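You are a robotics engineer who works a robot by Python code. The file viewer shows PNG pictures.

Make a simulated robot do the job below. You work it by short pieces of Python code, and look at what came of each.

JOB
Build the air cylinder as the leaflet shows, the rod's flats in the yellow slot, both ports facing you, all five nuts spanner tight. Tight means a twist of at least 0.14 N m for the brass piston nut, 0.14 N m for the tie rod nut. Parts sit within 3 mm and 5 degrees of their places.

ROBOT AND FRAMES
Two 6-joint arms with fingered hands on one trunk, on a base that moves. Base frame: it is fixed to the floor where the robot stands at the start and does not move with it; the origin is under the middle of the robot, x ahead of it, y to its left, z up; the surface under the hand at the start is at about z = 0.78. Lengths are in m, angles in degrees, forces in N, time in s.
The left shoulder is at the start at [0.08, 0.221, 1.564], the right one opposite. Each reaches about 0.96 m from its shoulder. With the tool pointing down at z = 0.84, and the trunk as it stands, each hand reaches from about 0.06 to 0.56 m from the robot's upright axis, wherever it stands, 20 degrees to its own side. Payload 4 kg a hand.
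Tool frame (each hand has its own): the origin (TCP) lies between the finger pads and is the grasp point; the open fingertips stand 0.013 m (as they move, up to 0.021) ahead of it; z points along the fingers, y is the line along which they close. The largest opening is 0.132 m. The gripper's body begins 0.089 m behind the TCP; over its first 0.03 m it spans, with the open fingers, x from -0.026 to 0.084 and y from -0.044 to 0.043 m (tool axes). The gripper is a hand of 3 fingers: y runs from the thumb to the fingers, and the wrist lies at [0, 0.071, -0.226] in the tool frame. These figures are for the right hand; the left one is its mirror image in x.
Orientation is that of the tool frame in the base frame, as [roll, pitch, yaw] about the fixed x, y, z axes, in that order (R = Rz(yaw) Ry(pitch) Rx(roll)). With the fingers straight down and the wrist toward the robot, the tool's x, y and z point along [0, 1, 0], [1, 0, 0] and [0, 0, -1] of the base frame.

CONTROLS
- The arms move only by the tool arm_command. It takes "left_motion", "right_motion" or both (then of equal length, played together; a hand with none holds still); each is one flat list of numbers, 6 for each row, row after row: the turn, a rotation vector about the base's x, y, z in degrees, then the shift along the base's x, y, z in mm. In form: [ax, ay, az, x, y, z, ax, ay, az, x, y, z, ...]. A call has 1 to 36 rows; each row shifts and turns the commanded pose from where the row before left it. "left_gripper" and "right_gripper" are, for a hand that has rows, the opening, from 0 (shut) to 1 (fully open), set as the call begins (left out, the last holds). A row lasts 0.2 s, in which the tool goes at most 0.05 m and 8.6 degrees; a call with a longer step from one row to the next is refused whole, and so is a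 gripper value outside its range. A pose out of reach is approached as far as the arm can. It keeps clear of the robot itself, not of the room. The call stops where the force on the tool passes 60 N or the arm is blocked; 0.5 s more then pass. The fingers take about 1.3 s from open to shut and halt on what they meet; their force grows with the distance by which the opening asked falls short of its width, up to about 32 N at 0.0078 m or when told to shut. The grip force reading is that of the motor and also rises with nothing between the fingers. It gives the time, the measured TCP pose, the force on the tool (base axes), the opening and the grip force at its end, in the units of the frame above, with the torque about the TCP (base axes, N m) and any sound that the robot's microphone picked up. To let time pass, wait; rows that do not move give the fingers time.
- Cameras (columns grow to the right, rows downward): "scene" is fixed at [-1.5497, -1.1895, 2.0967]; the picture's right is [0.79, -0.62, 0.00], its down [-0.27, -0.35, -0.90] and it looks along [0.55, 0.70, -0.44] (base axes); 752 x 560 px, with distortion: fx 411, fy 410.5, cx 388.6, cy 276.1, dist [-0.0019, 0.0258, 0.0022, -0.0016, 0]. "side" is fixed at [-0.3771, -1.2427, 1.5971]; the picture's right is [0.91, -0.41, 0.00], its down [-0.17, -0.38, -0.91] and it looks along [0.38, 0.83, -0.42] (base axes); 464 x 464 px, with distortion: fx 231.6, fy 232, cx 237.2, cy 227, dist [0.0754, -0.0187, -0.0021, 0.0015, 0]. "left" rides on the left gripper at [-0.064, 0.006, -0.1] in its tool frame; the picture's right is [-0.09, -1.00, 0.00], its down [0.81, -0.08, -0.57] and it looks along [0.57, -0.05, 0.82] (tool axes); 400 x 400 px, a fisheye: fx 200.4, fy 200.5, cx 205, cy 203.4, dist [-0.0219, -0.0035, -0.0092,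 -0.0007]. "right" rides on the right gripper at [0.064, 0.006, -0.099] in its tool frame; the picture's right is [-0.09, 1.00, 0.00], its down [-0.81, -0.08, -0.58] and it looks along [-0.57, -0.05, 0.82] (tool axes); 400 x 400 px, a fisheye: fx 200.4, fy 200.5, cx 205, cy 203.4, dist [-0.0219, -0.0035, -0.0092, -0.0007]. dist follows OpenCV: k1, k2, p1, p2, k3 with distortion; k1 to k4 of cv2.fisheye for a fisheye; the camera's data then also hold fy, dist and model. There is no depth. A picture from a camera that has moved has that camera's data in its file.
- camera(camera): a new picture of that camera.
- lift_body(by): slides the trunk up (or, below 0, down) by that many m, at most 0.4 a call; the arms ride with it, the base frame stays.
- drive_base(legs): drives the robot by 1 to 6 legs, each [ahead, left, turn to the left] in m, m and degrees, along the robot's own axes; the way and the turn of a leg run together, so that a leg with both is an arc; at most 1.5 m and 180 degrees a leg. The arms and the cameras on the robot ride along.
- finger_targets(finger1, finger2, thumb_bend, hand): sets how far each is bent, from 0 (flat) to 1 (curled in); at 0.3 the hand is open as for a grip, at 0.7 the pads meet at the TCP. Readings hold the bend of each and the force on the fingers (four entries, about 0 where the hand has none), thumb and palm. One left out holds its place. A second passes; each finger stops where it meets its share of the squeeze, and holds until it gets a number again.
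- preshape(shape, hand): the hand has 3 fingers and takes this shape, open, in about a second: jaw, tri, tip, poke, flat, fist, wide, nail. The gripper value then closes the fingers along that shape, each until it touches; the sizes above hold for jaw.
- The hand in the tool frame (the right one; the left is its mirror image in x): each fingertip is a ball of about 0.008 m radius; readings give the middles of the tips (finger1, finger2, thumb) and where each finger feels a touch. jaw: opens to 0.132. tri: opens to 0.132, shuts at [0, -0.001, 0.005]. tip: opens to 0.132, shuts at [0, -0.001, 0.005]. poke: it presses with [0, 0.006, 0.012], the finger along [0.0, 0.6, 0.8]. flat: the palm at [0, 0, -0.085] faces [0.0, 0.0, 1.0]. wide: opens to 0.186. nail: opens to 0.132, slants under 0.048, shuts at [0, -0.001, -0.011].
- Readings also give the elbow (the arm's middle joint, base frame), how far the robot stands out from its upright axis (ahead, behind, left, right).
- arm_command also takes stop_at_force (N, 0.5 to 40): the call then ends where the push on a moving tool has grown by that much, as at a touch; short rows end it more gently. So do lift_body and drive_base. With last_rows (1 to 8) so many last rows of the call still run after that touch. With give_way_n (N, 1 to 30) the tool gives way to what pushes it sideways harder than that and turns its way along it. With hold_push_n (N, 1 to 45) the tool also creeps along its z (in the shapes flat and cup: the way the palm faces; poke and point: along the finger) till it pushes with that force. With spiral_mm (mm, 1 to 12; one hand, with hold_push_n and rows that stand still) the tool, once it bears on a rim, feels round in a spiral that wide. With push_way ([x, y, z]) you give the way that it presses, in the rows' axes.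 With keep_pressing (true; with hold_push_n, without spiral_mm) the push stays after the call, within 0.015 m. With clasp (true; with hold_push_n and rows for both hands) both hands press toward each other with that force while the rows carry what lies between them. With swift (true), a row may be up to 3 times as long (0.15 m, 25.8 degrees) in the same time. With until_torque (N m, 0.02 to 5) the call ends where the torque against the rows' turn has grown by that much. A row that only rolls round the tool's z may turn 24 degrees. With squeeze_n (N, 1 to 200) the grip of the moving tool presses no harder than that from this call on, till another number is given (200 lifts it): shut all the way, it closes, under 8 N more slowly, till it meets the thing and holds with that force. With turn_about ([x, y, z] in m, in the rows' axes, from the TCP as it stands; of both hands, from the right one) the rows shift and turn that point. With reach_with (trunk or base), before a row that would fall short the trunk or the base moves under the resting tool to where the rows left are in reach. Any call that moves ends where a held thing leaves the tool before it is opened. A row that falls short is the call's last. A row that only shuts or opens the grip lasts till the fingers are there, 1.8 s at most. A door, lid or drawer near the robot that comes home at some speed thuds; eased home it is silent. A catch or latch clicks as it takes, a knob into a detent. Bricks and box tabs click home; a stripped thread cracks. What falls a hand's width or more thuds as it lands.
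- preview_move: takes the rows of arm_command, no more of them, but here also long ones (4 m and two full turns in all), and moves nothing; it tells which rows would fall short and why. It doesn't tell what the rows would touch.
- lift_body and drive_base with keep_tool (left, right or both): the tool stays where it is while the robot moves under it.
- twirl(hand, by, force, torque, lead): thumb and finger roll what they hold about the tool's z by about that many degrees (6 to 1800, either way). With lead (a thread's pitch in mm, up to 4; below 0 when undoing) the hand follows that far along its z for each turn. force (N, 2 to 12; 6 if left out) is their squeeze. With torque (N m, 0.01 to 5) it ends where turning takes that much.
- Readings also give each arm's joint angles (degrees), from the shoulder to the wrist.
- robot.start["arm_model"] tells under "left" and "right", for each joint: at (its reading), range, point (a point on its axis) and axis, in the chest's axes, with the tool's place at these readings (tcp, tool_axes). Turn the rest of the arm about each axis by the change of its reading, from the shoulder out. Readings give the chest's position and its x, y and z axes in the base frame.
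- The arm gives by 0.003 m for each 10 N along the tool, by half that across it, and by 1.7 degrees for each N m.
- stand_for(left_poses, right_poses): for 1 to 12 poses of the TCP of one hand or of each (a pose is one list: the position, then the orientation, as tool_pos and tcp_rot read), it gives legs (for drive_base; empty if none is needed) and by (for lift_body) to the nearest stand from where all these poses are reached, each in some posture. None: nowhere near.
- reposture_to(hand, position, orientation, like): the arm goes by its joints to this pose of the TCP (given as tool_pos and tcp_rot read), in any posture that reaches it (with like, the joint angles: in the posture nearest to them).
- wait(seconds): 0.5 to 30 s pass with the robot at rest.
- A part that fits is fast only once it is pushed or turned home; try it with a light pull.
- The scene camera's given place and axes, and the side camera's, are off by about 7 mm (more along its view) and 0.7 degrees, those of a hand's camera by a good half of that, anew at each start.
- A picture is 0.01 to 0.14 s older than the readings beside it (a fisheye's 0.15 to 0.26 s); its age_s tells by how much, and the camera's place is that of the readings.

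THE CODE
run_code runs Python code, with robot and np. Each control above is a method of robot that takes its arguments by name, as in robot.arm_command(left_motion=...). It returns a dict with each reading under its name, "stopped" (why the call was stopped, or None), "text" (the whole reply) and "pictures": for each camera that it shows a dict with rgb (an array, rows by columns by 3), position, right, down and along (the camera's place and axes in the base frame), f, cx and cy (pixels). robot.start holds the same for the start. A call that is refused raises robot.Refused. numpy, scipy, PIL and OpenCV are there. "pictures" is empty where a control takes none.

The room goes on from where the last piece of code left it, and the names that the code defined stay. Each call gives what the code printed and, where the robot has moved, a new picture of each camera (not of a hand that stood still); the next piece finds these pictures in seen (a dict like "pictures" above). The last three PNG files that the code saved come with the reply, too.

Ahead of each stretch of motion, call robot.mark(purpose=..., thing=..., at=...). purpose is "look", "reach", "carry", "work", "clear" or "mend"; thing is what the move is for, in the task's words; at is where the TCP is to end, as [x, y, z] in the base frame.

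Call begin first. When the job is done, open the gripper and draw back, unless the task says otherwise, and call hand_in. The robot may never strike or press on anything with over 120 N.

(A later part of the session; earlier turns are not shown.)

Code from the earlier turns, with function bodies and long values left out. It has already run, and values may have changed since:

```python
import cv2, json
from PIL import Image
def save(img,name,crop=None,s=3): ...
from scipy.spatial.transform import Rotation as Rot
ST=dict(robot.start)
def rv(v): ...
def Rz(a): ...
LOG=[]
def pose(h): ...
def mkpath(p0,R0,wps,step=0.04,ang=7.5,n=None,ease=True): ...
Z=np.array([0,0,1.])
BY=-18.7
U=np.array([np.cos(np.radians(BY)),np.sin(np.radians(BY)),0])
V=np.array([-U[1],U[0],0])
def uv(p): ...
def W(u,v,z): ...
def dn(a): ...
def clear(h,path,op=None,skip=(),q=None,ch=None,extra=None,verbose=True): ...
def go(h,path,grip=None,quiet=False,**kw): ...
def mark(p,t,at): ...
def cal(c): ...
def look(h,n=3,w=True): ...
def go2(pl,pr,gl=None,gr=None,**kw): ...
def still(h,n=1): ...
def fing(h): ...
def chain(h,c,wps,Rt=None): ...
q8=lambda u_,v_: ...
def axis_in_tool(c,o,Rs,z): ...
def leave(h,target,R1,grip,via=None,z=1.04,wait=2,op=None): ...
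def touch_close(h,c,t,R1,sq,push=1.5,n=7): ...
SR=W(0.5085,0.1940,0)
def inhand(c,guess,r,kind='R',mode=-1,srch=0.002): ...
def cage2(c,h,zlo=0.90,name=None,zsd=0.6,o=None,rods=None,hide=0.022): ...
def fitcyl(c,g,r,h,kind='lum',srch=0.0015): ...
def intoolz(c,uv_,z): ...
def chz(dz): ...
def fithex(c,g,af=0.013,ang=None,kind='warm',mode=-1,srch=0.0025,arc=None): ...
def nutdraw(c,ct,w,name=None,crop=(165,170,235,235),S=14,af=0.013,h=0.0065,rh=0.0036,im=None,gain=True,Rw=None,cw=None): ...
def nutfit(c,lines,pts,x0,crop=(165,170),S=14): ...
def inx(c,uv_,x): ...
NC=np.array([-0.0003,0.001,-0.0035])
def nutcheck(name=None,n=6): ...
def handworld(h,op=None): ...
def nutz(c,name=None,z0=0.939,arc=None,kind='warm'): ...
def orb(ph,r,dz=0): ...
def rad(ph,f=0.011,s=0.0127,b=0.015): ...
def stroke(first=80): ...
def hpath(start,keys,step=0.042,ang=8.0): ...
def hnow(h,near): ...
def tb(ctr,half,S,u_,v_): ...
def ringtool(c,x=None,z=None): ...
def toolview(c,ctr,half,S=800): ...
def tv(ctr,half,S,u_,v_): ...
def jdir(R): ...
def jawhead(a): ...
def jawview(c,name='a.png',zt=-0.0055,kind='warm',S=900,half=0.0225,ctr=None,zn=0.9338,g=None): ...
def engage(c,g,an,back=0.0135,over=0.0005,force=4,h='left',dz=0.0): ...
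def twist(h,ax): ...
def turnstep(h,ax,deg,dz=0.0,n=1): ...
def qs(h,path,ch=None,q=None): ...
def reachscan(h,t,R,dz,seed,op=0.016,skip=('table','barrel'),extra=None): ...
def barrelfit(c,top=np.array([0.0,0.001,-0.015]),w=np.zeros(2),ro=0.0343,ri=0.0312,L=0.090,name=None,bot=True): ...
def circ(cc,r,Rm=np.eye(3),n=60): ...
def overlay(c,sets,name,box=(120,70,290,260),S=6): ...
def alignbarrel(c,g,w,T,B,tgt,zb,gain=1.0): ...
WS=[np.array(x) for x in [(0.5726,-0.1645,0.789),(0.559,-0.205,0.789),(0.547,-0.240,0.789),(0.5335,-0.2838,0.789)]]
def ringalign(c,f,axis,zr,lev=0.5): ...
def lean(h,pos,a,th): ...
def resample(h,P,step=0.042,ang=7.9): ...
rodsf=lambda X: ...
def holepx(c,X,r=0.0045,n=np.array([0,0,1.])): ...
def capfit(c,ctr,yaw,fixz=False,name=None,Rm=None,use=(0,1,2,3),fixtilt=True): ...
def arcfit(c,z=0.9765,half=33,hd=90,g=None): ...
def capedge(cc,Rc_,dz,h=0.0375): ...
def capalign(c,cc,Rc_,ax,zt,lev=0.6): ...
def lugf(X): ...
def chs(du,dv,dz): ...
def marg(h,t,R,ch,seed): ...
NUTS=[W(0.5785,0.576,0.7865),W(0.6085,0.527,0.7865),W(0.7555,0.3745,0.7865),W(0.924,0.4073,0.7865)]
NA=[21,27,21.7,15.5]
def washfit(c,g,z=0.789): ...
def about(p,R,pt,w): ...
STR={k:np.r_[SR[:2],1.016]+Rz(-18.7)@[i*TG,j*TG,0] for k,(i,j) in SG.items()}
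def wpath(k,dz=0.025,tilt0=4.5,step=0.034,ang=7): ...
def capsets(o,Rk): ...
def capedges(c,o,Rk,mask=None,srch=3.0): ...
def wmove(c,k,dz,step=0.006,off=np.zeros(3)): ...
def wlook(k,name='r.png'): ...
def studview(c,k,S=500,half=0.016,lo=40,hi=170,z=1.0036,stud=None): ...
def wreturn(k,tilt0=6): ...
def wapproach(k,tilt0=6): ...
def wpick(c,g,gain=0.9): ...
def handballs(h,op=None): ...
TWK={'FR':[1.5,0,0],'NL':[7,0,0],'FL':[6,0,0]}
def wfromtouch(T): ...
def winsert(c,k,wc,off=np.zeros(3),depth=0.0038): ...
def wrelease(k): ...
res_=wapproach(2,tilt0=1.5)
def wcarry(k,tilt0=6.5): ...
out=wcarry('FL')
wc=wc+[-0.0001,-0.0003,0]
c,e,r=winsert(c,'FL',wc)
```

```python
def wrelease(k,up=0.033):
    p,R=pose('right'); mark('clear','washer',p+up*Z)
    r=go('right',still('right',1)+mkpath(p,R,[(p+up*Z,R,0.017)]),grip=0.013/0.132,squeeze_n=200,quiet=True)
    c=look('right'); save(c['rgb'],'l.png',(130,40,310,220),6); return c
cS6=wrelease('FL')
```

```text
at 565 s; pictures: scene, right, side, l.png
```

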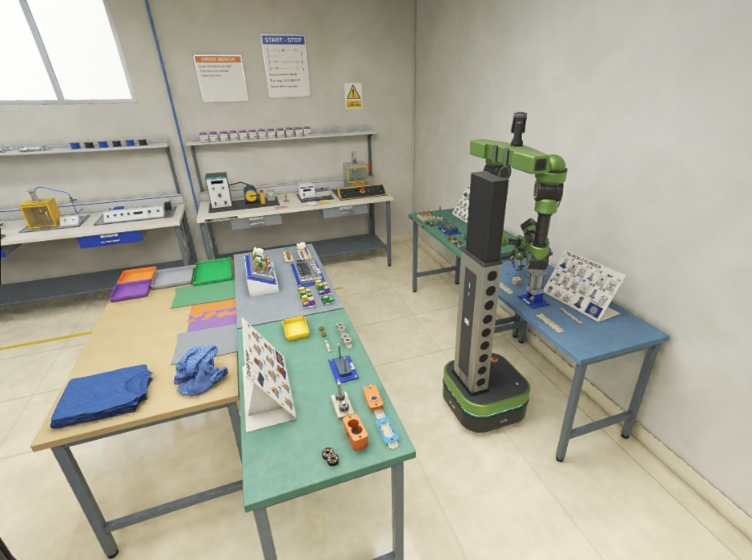

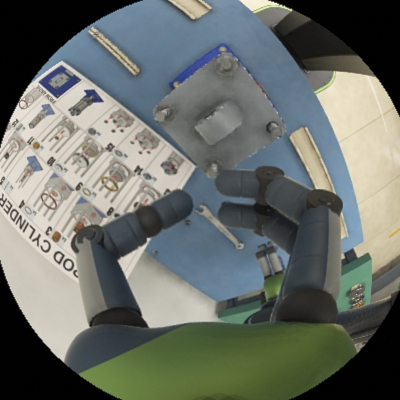

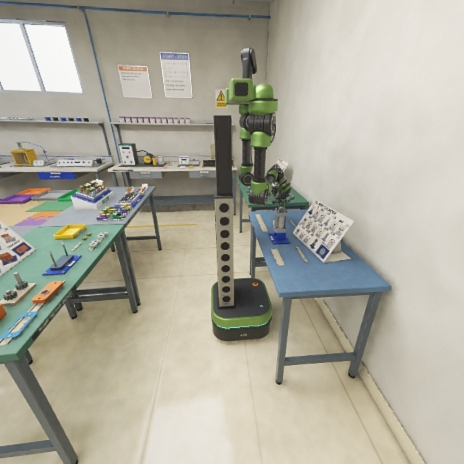

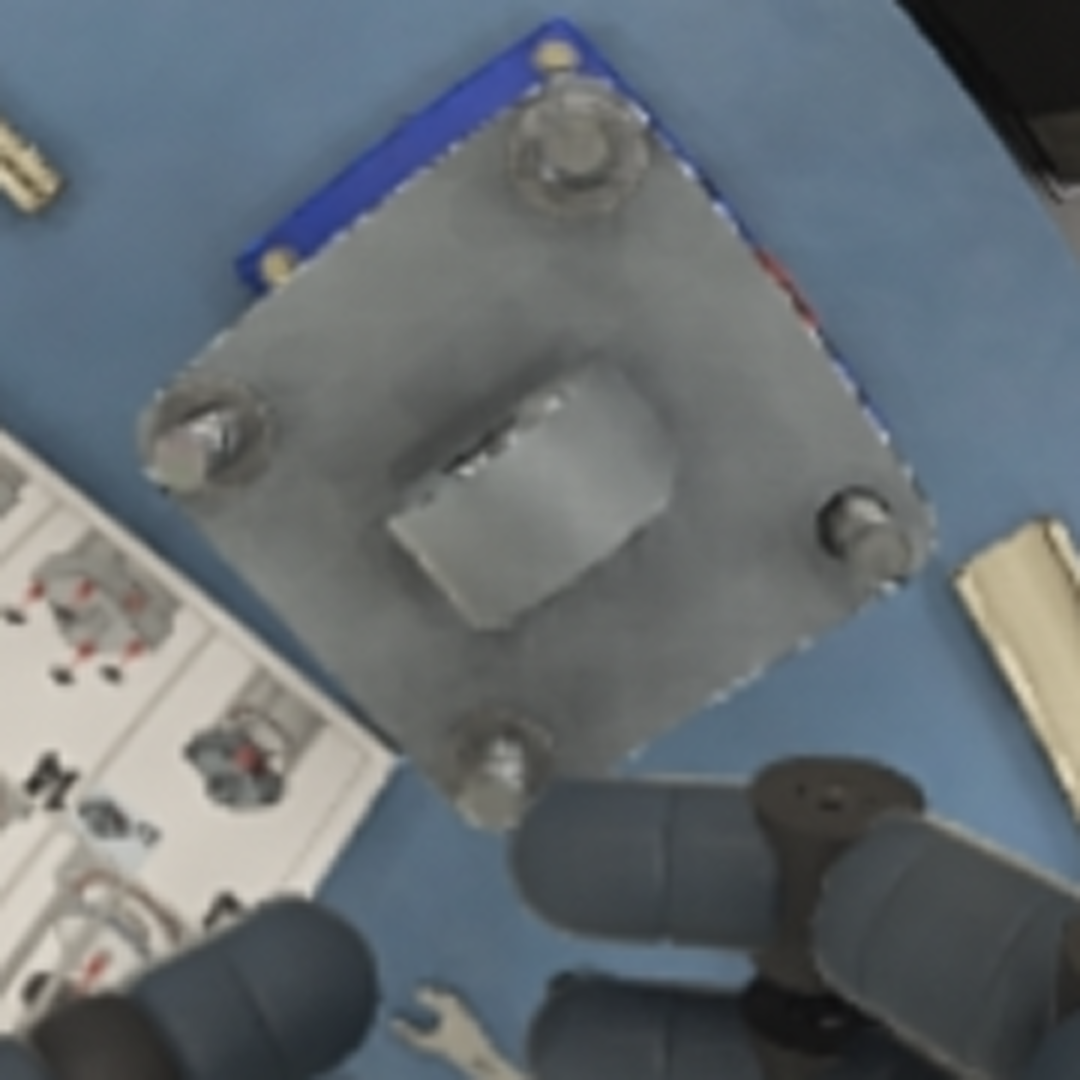

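```python
WS[3]=WS[3]-0.0012*U-0.0012*V
res_=wapproach(3,tilt0=6)
if res_: c,g=wpick(*res_,gain=1.0)
```

```text
right 13 rows; ikerr 0.0 jump 13 margin 9 [ -4  -5   0  70 -48 -76 -69] {'cage': (0.026, 2), 'lug': (0.017, 1), 'cap': (0.036, 2)}
[ 0.5976 -0.0974  0.789 ] 0.58 err uv mm [-0.9  1.8  8.5]
 tips [[0.0118, 0.0138, -0.0116], [-0.0124, 0.0138, -0.0106], [-0.0002, -0.016, -0.0122]] ff [2.7, 0.1, 0.1, 0.0, 0.1, 0.1] bend [0.72, 0.71, 0.52] {'right_touch': [[0.0072, 0.0173, -0.0042], None, None]}
[1.4, 1.1, 3.1]
0.54 err uv mm [ 0.5  0.2 -0.6]
t=572.6 stopped=None
 right pos=[0.5328, -0.2848, 0.7842] rot=[-173.3, -0.2, 161.1] F=[-0.1, -1.6, 3.7] M=[-0.02, 0.01, 0.0] open=0.0013 grip=4.8 q=[-4.0, -4.6, 0.0, 68.2, -48.7, -75.1, -67.8]
 tips [[0.0124, 0.009, -0.0114], [-0.0121, 0.0077, -0.0109], [0.0006, -0.0096, -0.0118]] ff [4.3, 5.3, 0.0, 0.1, 8.6, 0.1] bend [0.74, 0.74, 0.58] {'right_touch': [[0.0065, 0.0035, -0.0035], [-0.0072, 0.0031, -0.0025], [-0.0012, -0.0067, -0.0014]]}
washer plane in tool [ 0.0003  0.0003 -0.0041]
at 573 s; pictures: scene, right, side, r.png
```

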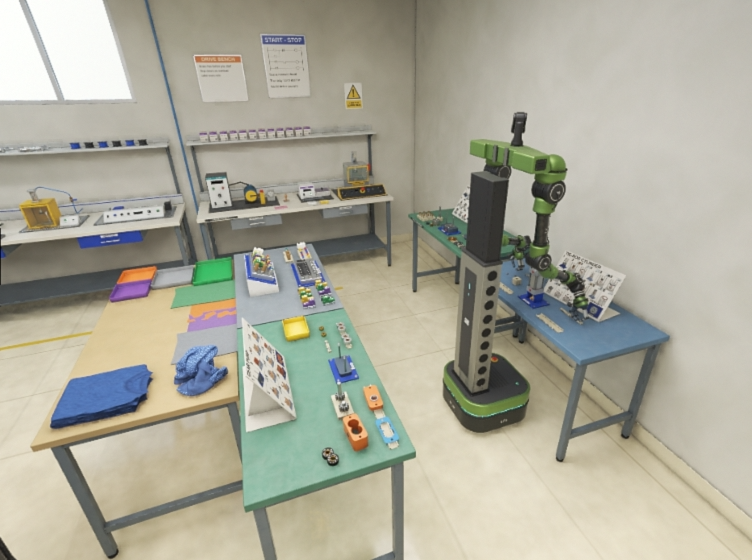

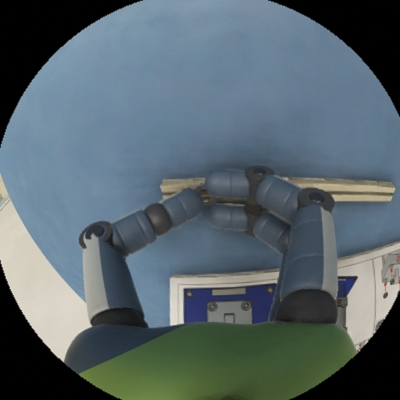

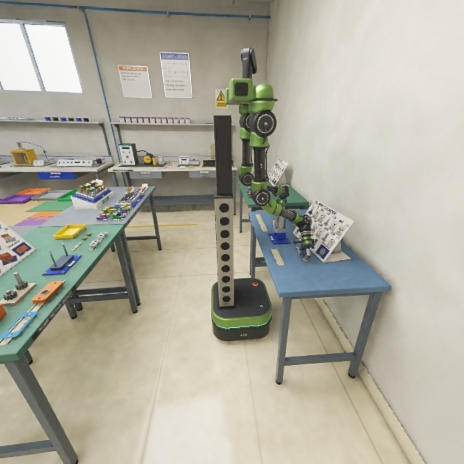

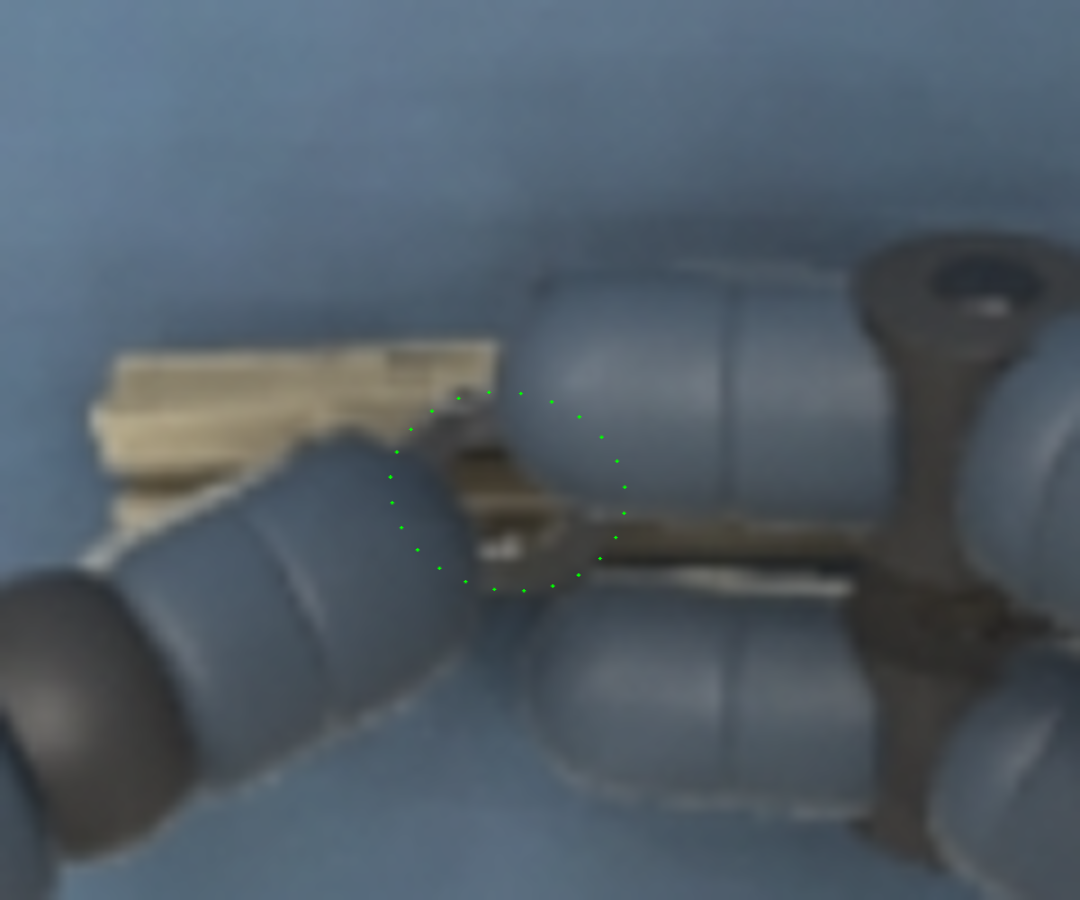

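```python
TW=TWK['NL']; out=wcarry('NL')
```

```text
tips [[0.0124, 0.009, -0.0114], [-0.0121, 0.0077, -0.0109], [-0.0003, -0.0102, -0.0124]] ff [4.8, 5.0, 0.0, 0.0, 5.0, 0.0] bend [0.74, 0.74, 0.58] {'right_touch': [[0.0062, 0.0028, -0.0038], [-0.0073, 0.0026, -0.0035], [-0.0004, -0.0069, -0.001]]}
right 17 rows; ikerr 0.0 jump 8 margin 13 [ -71  -18    0  123  -44  -89 -113] {'cage': (0.021, 16), 'lug': (0.021, 16), 'cap': (0.034, 16)}
 tips [[0.0124, 0.009, -0.0114], [-0.0121, 0.0077, -0.0109], [-0.0003, -0.0102, -0.0124]] ff [6.0, 6.1, 0.1, 0.0, 4.9, 0.1] bend [0.74, 0.74, 0.58] {'right_touch': [[0.0072, 0.0026, -0.0046], [-0.0068, 0.0035, -0.0036], [0.0007, -0.0073, -0.0003]]}
 tips [[0.0124, 0.009, -0.0114], [-0.0121, 0.0077, -0.0109], [-0.0003, -0.0102, -0.0124]] ff [5.9, 6.1, 0.1, 0.0, 4.9, 0.1] bend [0.74, 0.74, 0.58] {'right_touch': [[0.0068, 0.0025, -0.0046], [-0.0074, 0.0032, -0.0038], [0.0001, -0.007, -0.0011]]}
[-0.0003  0.0005 -0.0032] [ 3. 18.] washer-stud uv mm [-0.6  2.2  7.6] F [1.0, 0.3, -0.7]
at 578 s; pictures: scene, right, side, r.png
```

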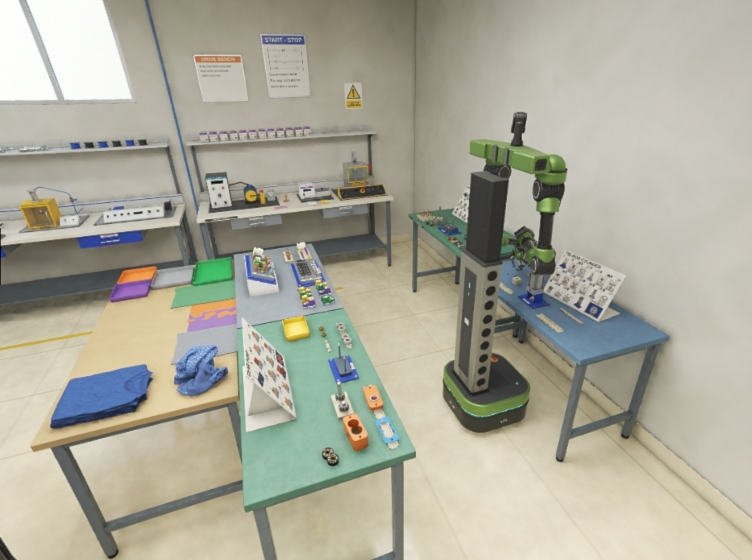

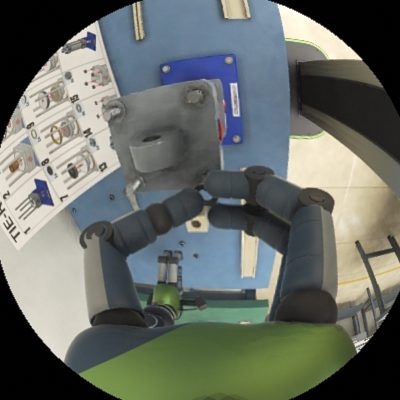

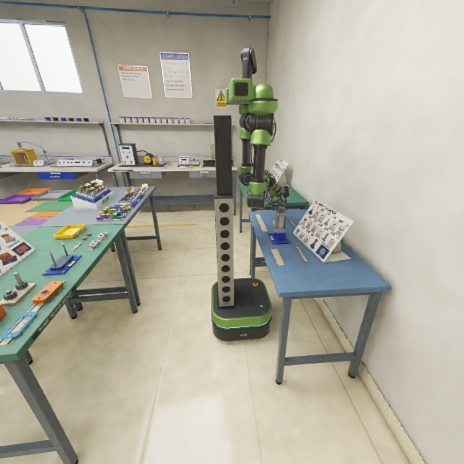

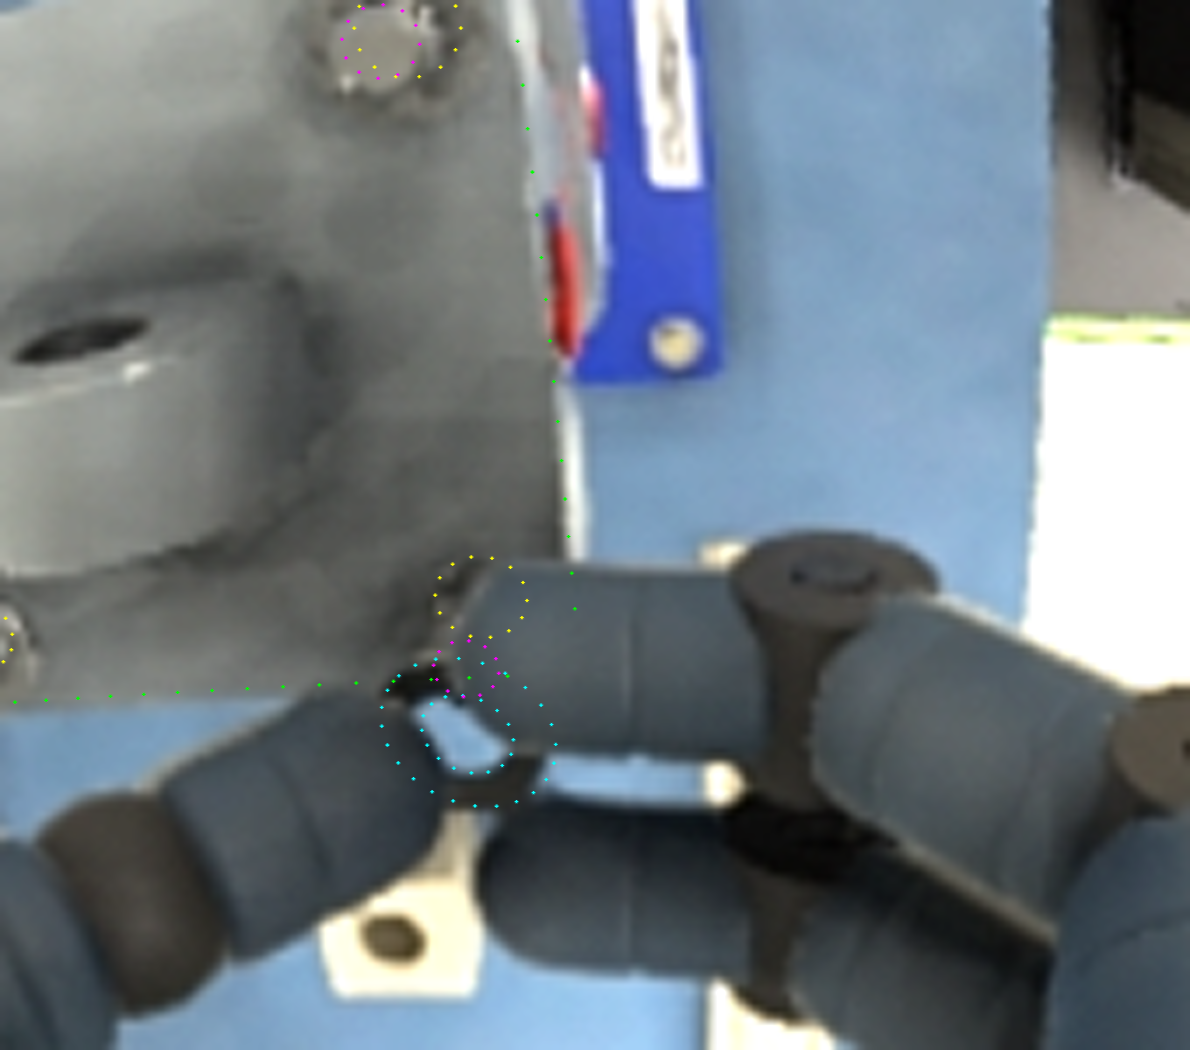

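```python
c,wc=out; wc=wc+[0,-0.0003,0]
c,e,r=winsert(c,'NL',wc,off=0.0007*V)
```

```text
[ 0.0004 -0.0015 -0.0114]
t=579.6 stopped=None
 right pos=[0.5261, 0.0546, 1.0094] rot=[-173.3, 0.4, -110.5] F=[-0.5, 1.3, 0.4] M=[-0.02, 0.0, -0.02] open=0.0006 grip=5.5 q=[-71.1, -18.8, 0.0, 119.8, -44.2, -85.2, -109.3]
 tips [[0.0124, 0.009, -0.0114], [-0.0121, 0.0077, -0.0109], [-0.0003, -0.0102, -0.0124]] ff [6.5, 7.3, 0.0, 0.0, 5.7, 0.0] bend [0.74, 0.74, 0.58] {'right_touch': [[0.0074, 0.0034, -0.0041], [-0.0069, 0.0028, -0.0049], [-0.0001, -0.0068, -0.0018]]}
washer-stud uv mm [ 0.1 -0.8 -3.6]
at 580 s; pictures: scene, right, side, r.png
```

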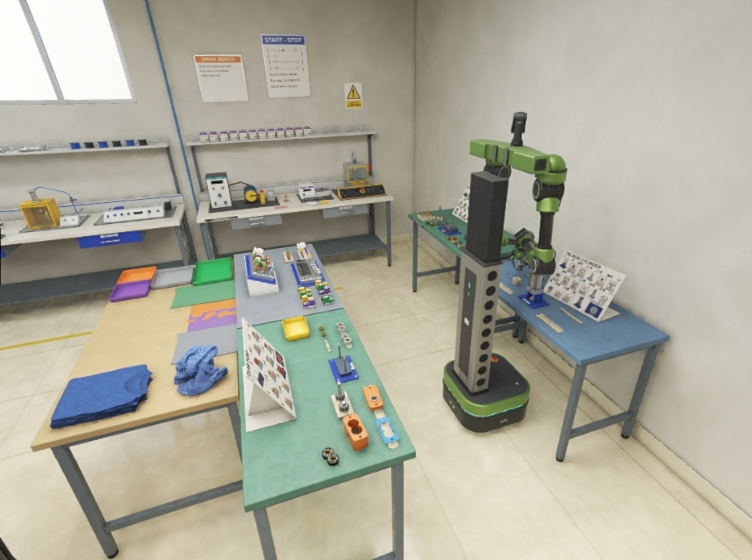

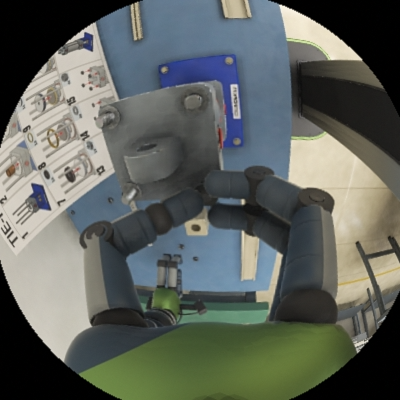

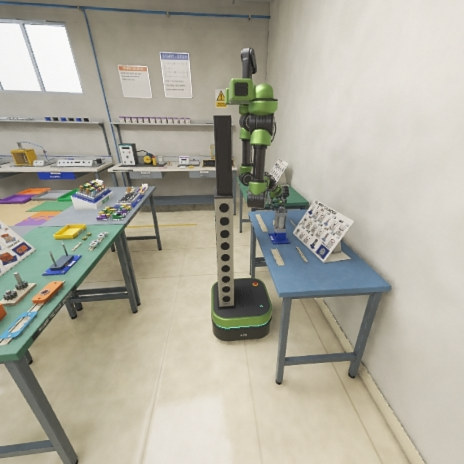

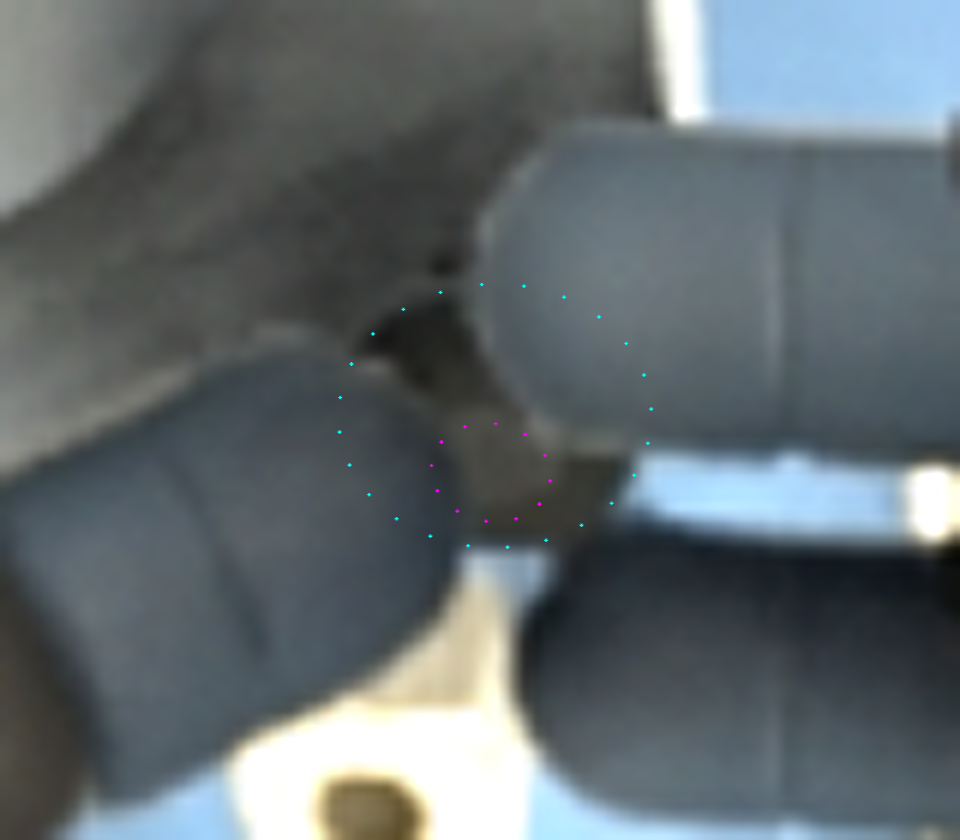

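```python
cS7=wrelease('NL'); save(cS7['rgb'],'l.png',(90,60,260,230),6); fing('right')
```

```text
tips [[0.0119, 0.0144, -0.0116], [-0.0127, 0.0141, -0.0117], [0.0, -0.0162, -0.0116]] ff [0.0, 0.0, 0.0, 0.0, 0.0, 0.1] bend [0.72, 0.72, 0.52] {'right_touch': [[0.0074, 0.0034, -0.0041], [-0.0069, 0.0028, -0.0049], [-0.0001, -0.0068, -0.0018]]}
at 582 s; pictures: scene, right, side, l.png
```

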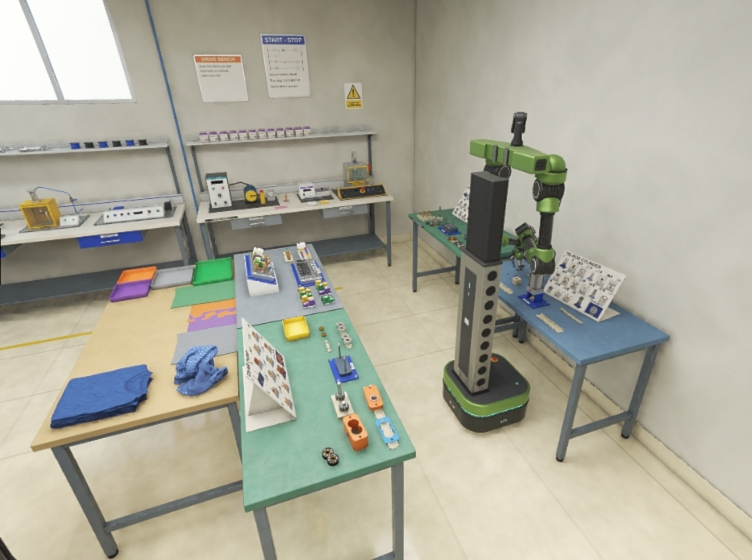

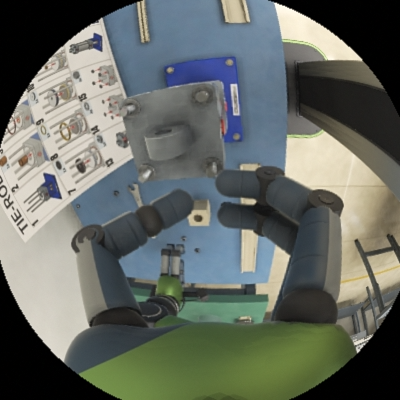

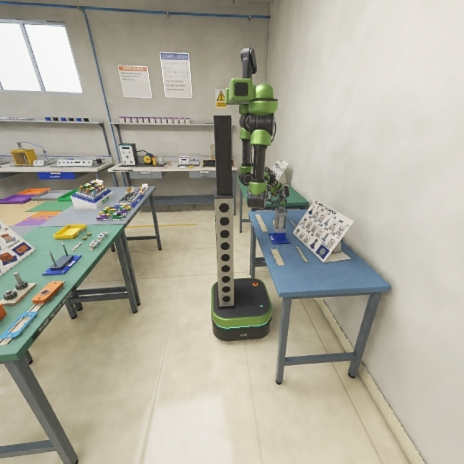

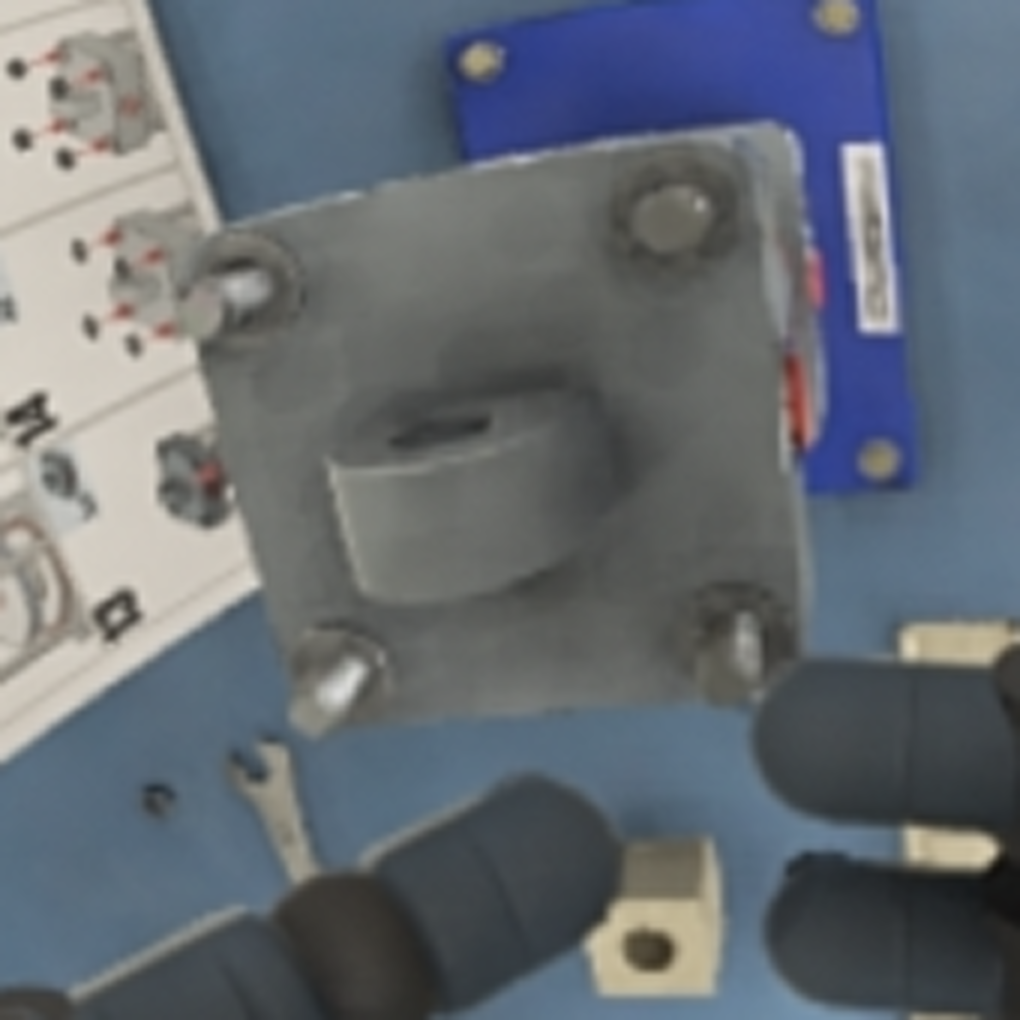

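```python
c=cN1=look('left',w=False)
g,af,an,rms=fithex(c,NUTS[1],kind='lum',mode=-1); print(uv(g),af,(an-BY)%60,rms)
g0,af0,an0,rms0=fithex(c,NUTS[0],kind='lum',mode=-1); print(uv(g0),af0,(an0-BY)%60,rms0); NUTS[0]=g0; NA[0]=(an0-BY)%60
NUTS[1]=g; NA[1]=(an-BY)%60
RN=dn(NA[1]-120); NY=np.array([0,0.002,0]); t=g-RN@NY; t[2]=0.792
PL=chain('left',c,[(t,0.007)],RN)
p,R=pose('right'); a0=hnow('right',180); wr=W(0.505,0.055,1.05)
PR=hpath((p,a0,[7,0,0]),[(W(0.485,0.16,1.06),179,[4,0,0]),(wr,180,[0,0,0])],step=0.03)
res,q=clear('right',PR[:2],op=0.03); res,q=clear('right',PR[2:],op=0.092,q=q)
mark('reach','first tie rod nut (left hand); the right hand draws back',t)
r=go2(PL,PR,gl=0.015/0.132,gr=0.092/0.132,squeeze_n=200)
c=cN2=look('left'); cR0=look('right',w=False); pb,Rb=c['toolb']
g,af,an,rms=fithex(c,g,kind='lum',mode=-1); print(uv(g),af,(an-BY)%60,rms,'in tool',Rb.T@(g-pb),hnow('left',-93))
save(c['rgb'],'l.png',(150,140,270,240),8); save(cR0['rgb'],'r.png',(120,200,300,340),6)
```

```text
[0.6084 0.5285 0.7865] 0.012909499986293848 27.770603936336997 0.09152327656881498
[0.5783 0.5774 0.7865] 0.012432824687034945 21.82168256164833 0.09054539478557011
right 2 rows; ikerr 0.0 jump 5 margin 14 [ -62  -25    0  133  -39  -86 -122] {'cage': (0.041, 0), 'lug': (0.025, 0), 'cap': (0.053, 0)}
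right 4 rows; ikerr 0.0 jump 10 margin 9 [ -29  -35    0  138  -20  -68 -149] {'cage': (0.034, 0), 'lug': (0.049, 0), 'cap': (0.046, 0)}
t=583.7 stopped=None
 left pos=[0.7462, 0.3078, 0.7918] rot=[179.9, 0.1, -21.0] F=[0.4, 0.2, -0.2] M=[0.0, 0.01, 0.02] open=0.0144 grip=0.2 q=[7.6, -4.5, 0.0, 71.2, -43.7, -66.2, -81.7]
 right pos=[0.4964, -0.1093, 1.0512] rot=[-179.7, 0.0, -109.1] F=[-0.5, -0.5, -0.2] M=[0.02, 0.01, -0.02] open=0.0921 grip=0.1 q=[-30.6, -35.8, 0.0, 138.4, -21.1, -67.9, -147.2]
[0.6088 0.5287 0.7865] 0.012652323111746983 21.7291698433837 0.18361656567901896 in tool [0.0004 0.001  0.0051] -92.2999127334931
at 584 s; pictures: scene, right, left, side, l.png, r.png
```

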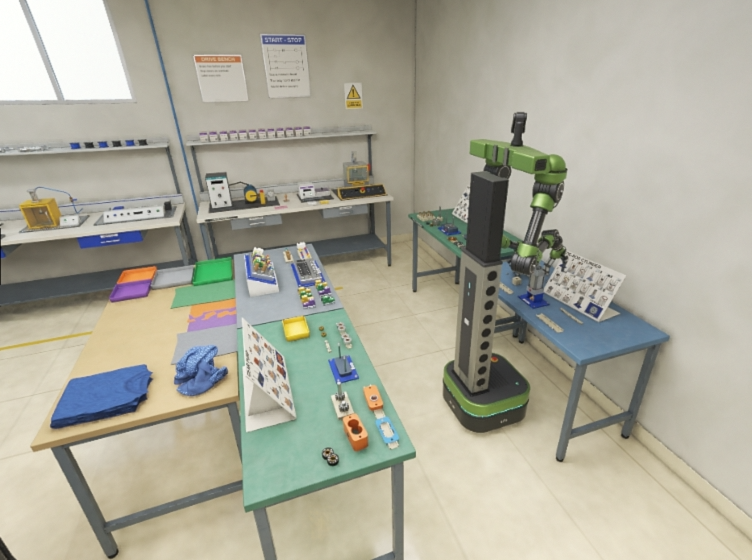

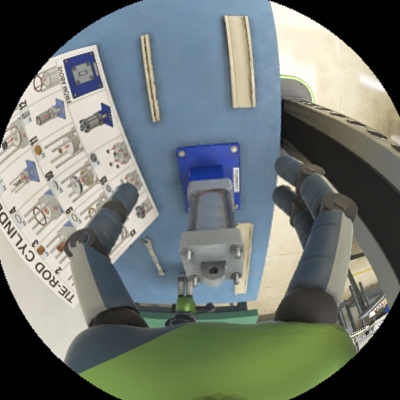

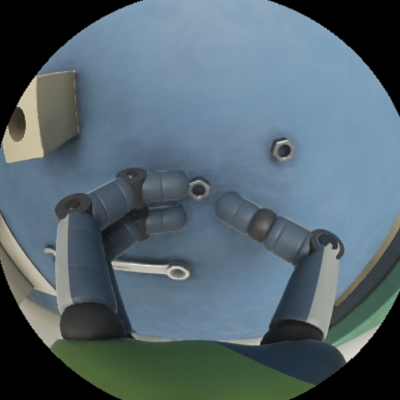

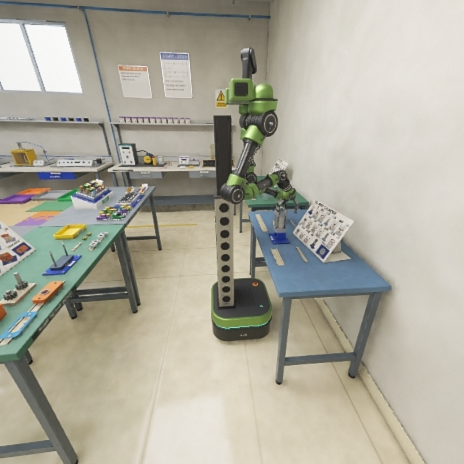

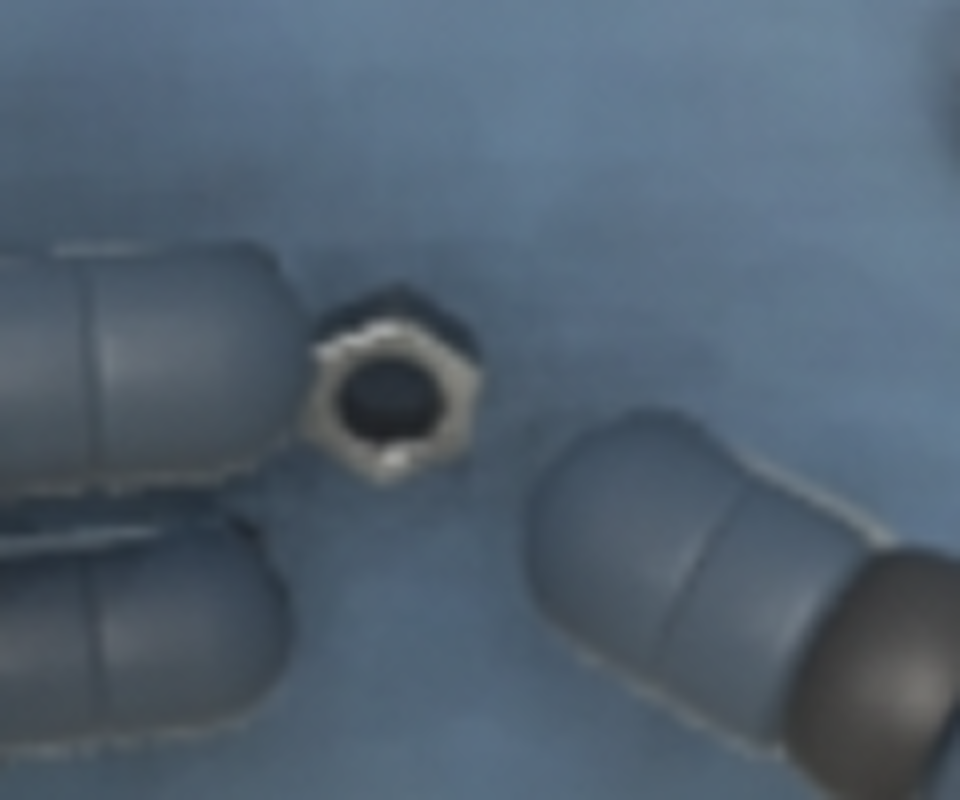

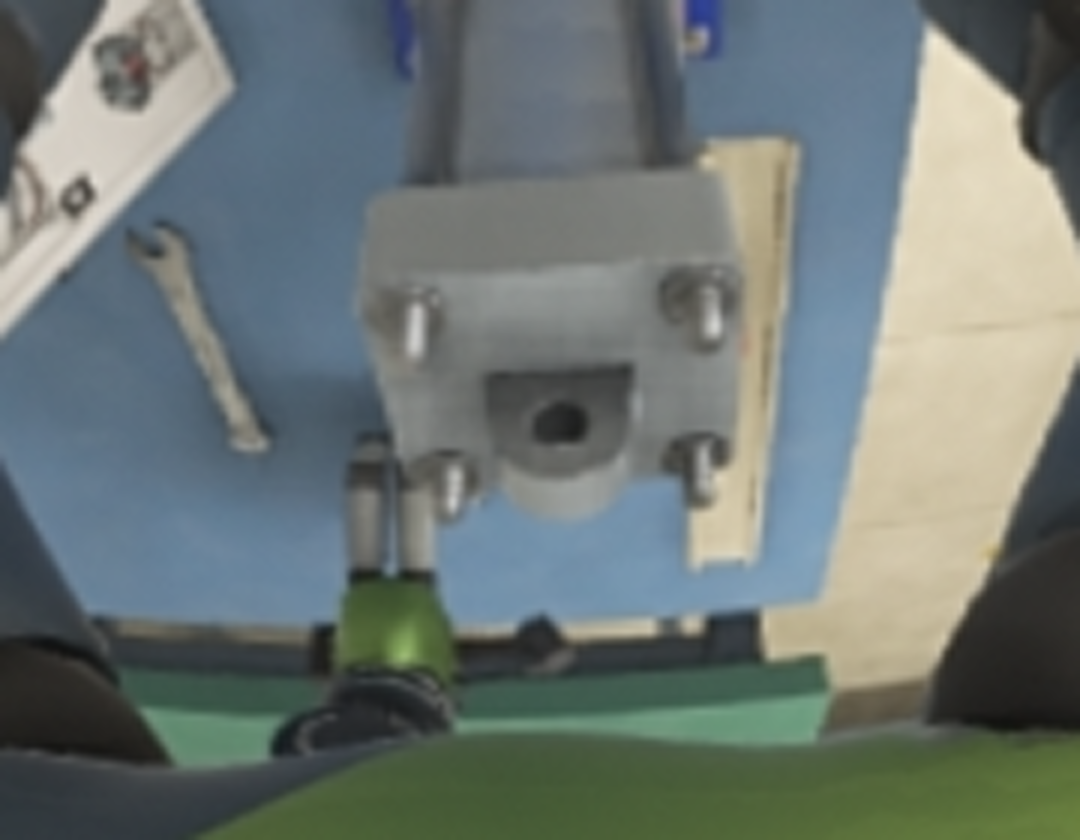

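```python
def npick(c,g,R1=None):
    pb,Rb=c['toolb']; t=g-Rb@NY; t[2]=0.7795
    mark('reach','tie rod nut',np.r_[t[:2],0.7775])
    r=go('left',chain('left',c,[(t+0.005*Z,0.007),(t,0.0025)],R1),quiet=True)
    r=go('left',still('left',4),hold_push_n=3,quiet=True); fing('left')
    r=go('left',still('left',5),grip=0,squeeze_n=5,hold_push_n=3); fing('left')
    c1=look('left',w=False); p,R=pose('left')
    mark('carry','tie rod nut',p+0.02*Z)
    r=go('left',mkpath(p,R,[(p+0.008*Z,R,0.004),(p+0.02*Z,R,0.008)])); fing('left')
    c2=look('left'); fing('left')
    Image.fromarray(np.hstack([nutdraw(c1,[0,0.002,-0.006],[0,0,0],S=9),nutdraw(c2,NC,[49,0,0],S=9)])).save('l.png'); return c2
cN3=npick(cN2,g)
```

```text
tips [[-0.0127, 0.0149, -0.0116], [0.0119, 0.0158, -0.0111], [0.0001, -0.0167, -0.0123]] ff [0.0, 0.0, 0.1, 0.0, 2.3, 0.1] bend [0.71, 0.71, 0.51] {'left_touch': [None, None, [0.0009, -0.0132, -0.0024]], 'the left tool went since the first touch': [-0.0005, 0.0017, -0.0056]}
t=587.9 stopped=None
 left pos=[0.7463, 0.3081, 0.7778] rot=[179.9, 0.1, -21.0] F=[0.1, 0.2, 2.4] M=[-0.01, 0.0, -0.02] open=0.0028 grip=4.6 q=[7.6, -3.1, 0.0, 67.0, -44.6, -64.1, -79.7]
 tips [[-0.0122, 0.0084, -0.0105], [0.0118, 0.0086, -0.0112], [-0.0001, -0.0103, -0.0124]] ff [3.5, 3.6, 0.1, 0.1, 5.1, 0.1] bend [0.74, 0.74, 0.57] {'left_touch': [[-0.0065, 0.0042, -0.0051], [0.0065, 0.0041, -0.0048], [-0.0004, -0.0035, -0.0083]], 'the left tool went since the first touch': [-0.0005, 0.0017, -0.0056]}
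t=589.1 stopped=None
 left pos=[0.7459, 0.3081, 0.7962] rot=[180.0, 0.1, -21.0] F=[-0.4, 0.9, -1.1] M=[-0.02, 0.0, -0.01] open=0.0007 grip=4.9 q=[7.7, -4.9, 0.0, 72.5, -43.5, -66.8, -82.6]
 tips [[-0.0116, 0.0083, -0.0106], [0.0122, 0.0095, -0.0105], [-0.0002, -0.0079, -0.0129]] ff [3.6, 3.7, 0.0, 0.0, 4.0, 0.1] bend [0.74, 0.74, 0.58] {'left_touch': [[-0.0065, 0.004, -0.004], [0.0075, 0.0032, -0.0042], [-0.0003, -0.0027, -0.0088]], 'the left tool went since the first touch': [-0.0005, 0.0017, -0.0056]}
 tips [[-0.0116, 0.0083, -0.0106], [0.0122, 0.0095, -0.0105], [-0.0002, -0.0079, -0.0129]] ff [3.7, 3.7, 0.0, 0.1, 3.9, 0.0] bend [0.74, 0.74, 0.58] {'left_touch': [[-0.0071, 0.0025, -0.0046], [0.0072, 0.0033, -0.0037], [0.0002, -0.0034, -0.0086]], 'the left tool went since the first touch': [-0.0005, 0.0017, -0.0056]}
at 590 s; pictures: scene, left, side, l.png
```

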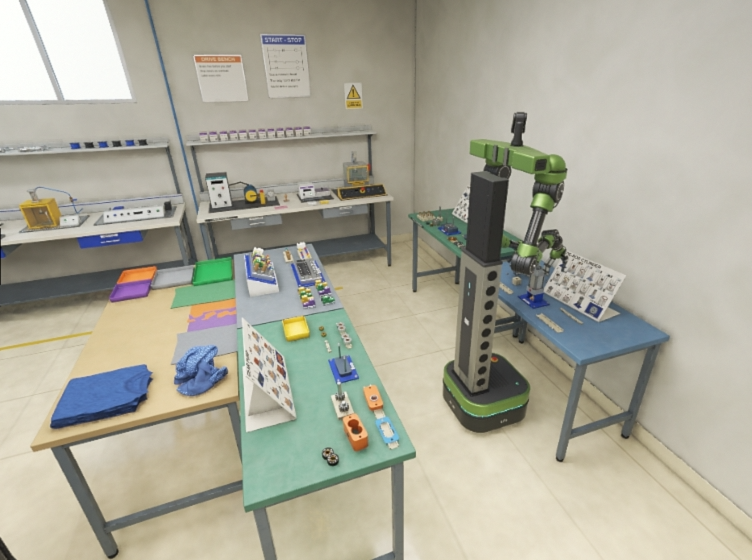

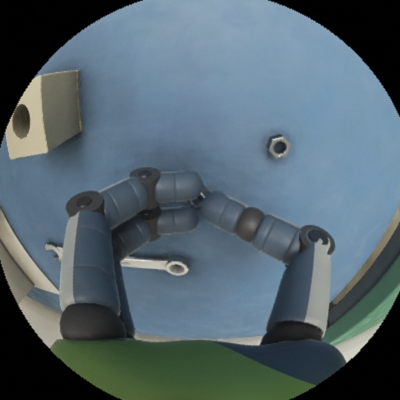

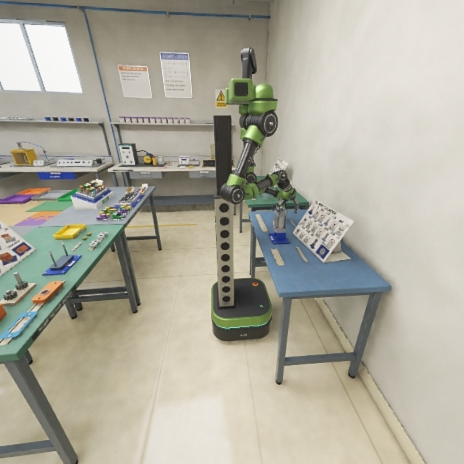

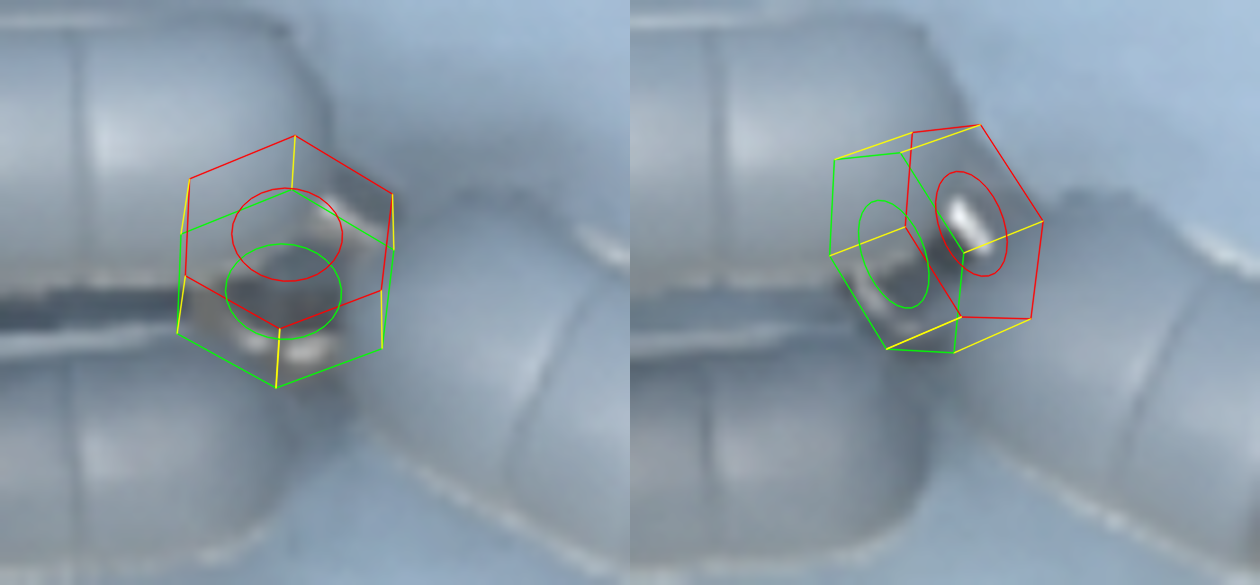

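```python
c=look('left',n=6,w=False); cN3=c
def nutraw(c,crop=(180,180,225,225),S=12,g=0.6):
    x0,y0,x1,y1=crop; im=c['rgb'][y0:y1,x0:x1].astype(float); im=np.clip((im-15)/(130-15),0,1)**g*255
    return cv2.resize(im.astype(np.uint8),None,fx=S,fy=S,interpolation=cv2.INTER_CUBIC)
cr=(180,180,225,225)
ims=[nutraw(c),nutdraw(c,[0,0.0021,-0.0049],[38,0,0],crop=cr,S=12,im=nutraw(c),rh=0.0041),nutdraw(c,[0,0.001,-0.0035],[38,0,0],crop=cr,S=12,im=nutraw(c),rh=0.0041)]
old=[cal(LOG[i]) for i in (98,99)]
ims2=[nutraw(o) for o in old]+[nutdraw(c,[0,0.0015,-0.004],[28,0,0],crop=cr,S=12,im=nutraw(c),rh=0.0041)]
Image.fromarray(np.vstack([np.hstack(ims),np.hstack(ims2)])).save('a.png')
```

```text
at 590 s; pictures: a.png
```

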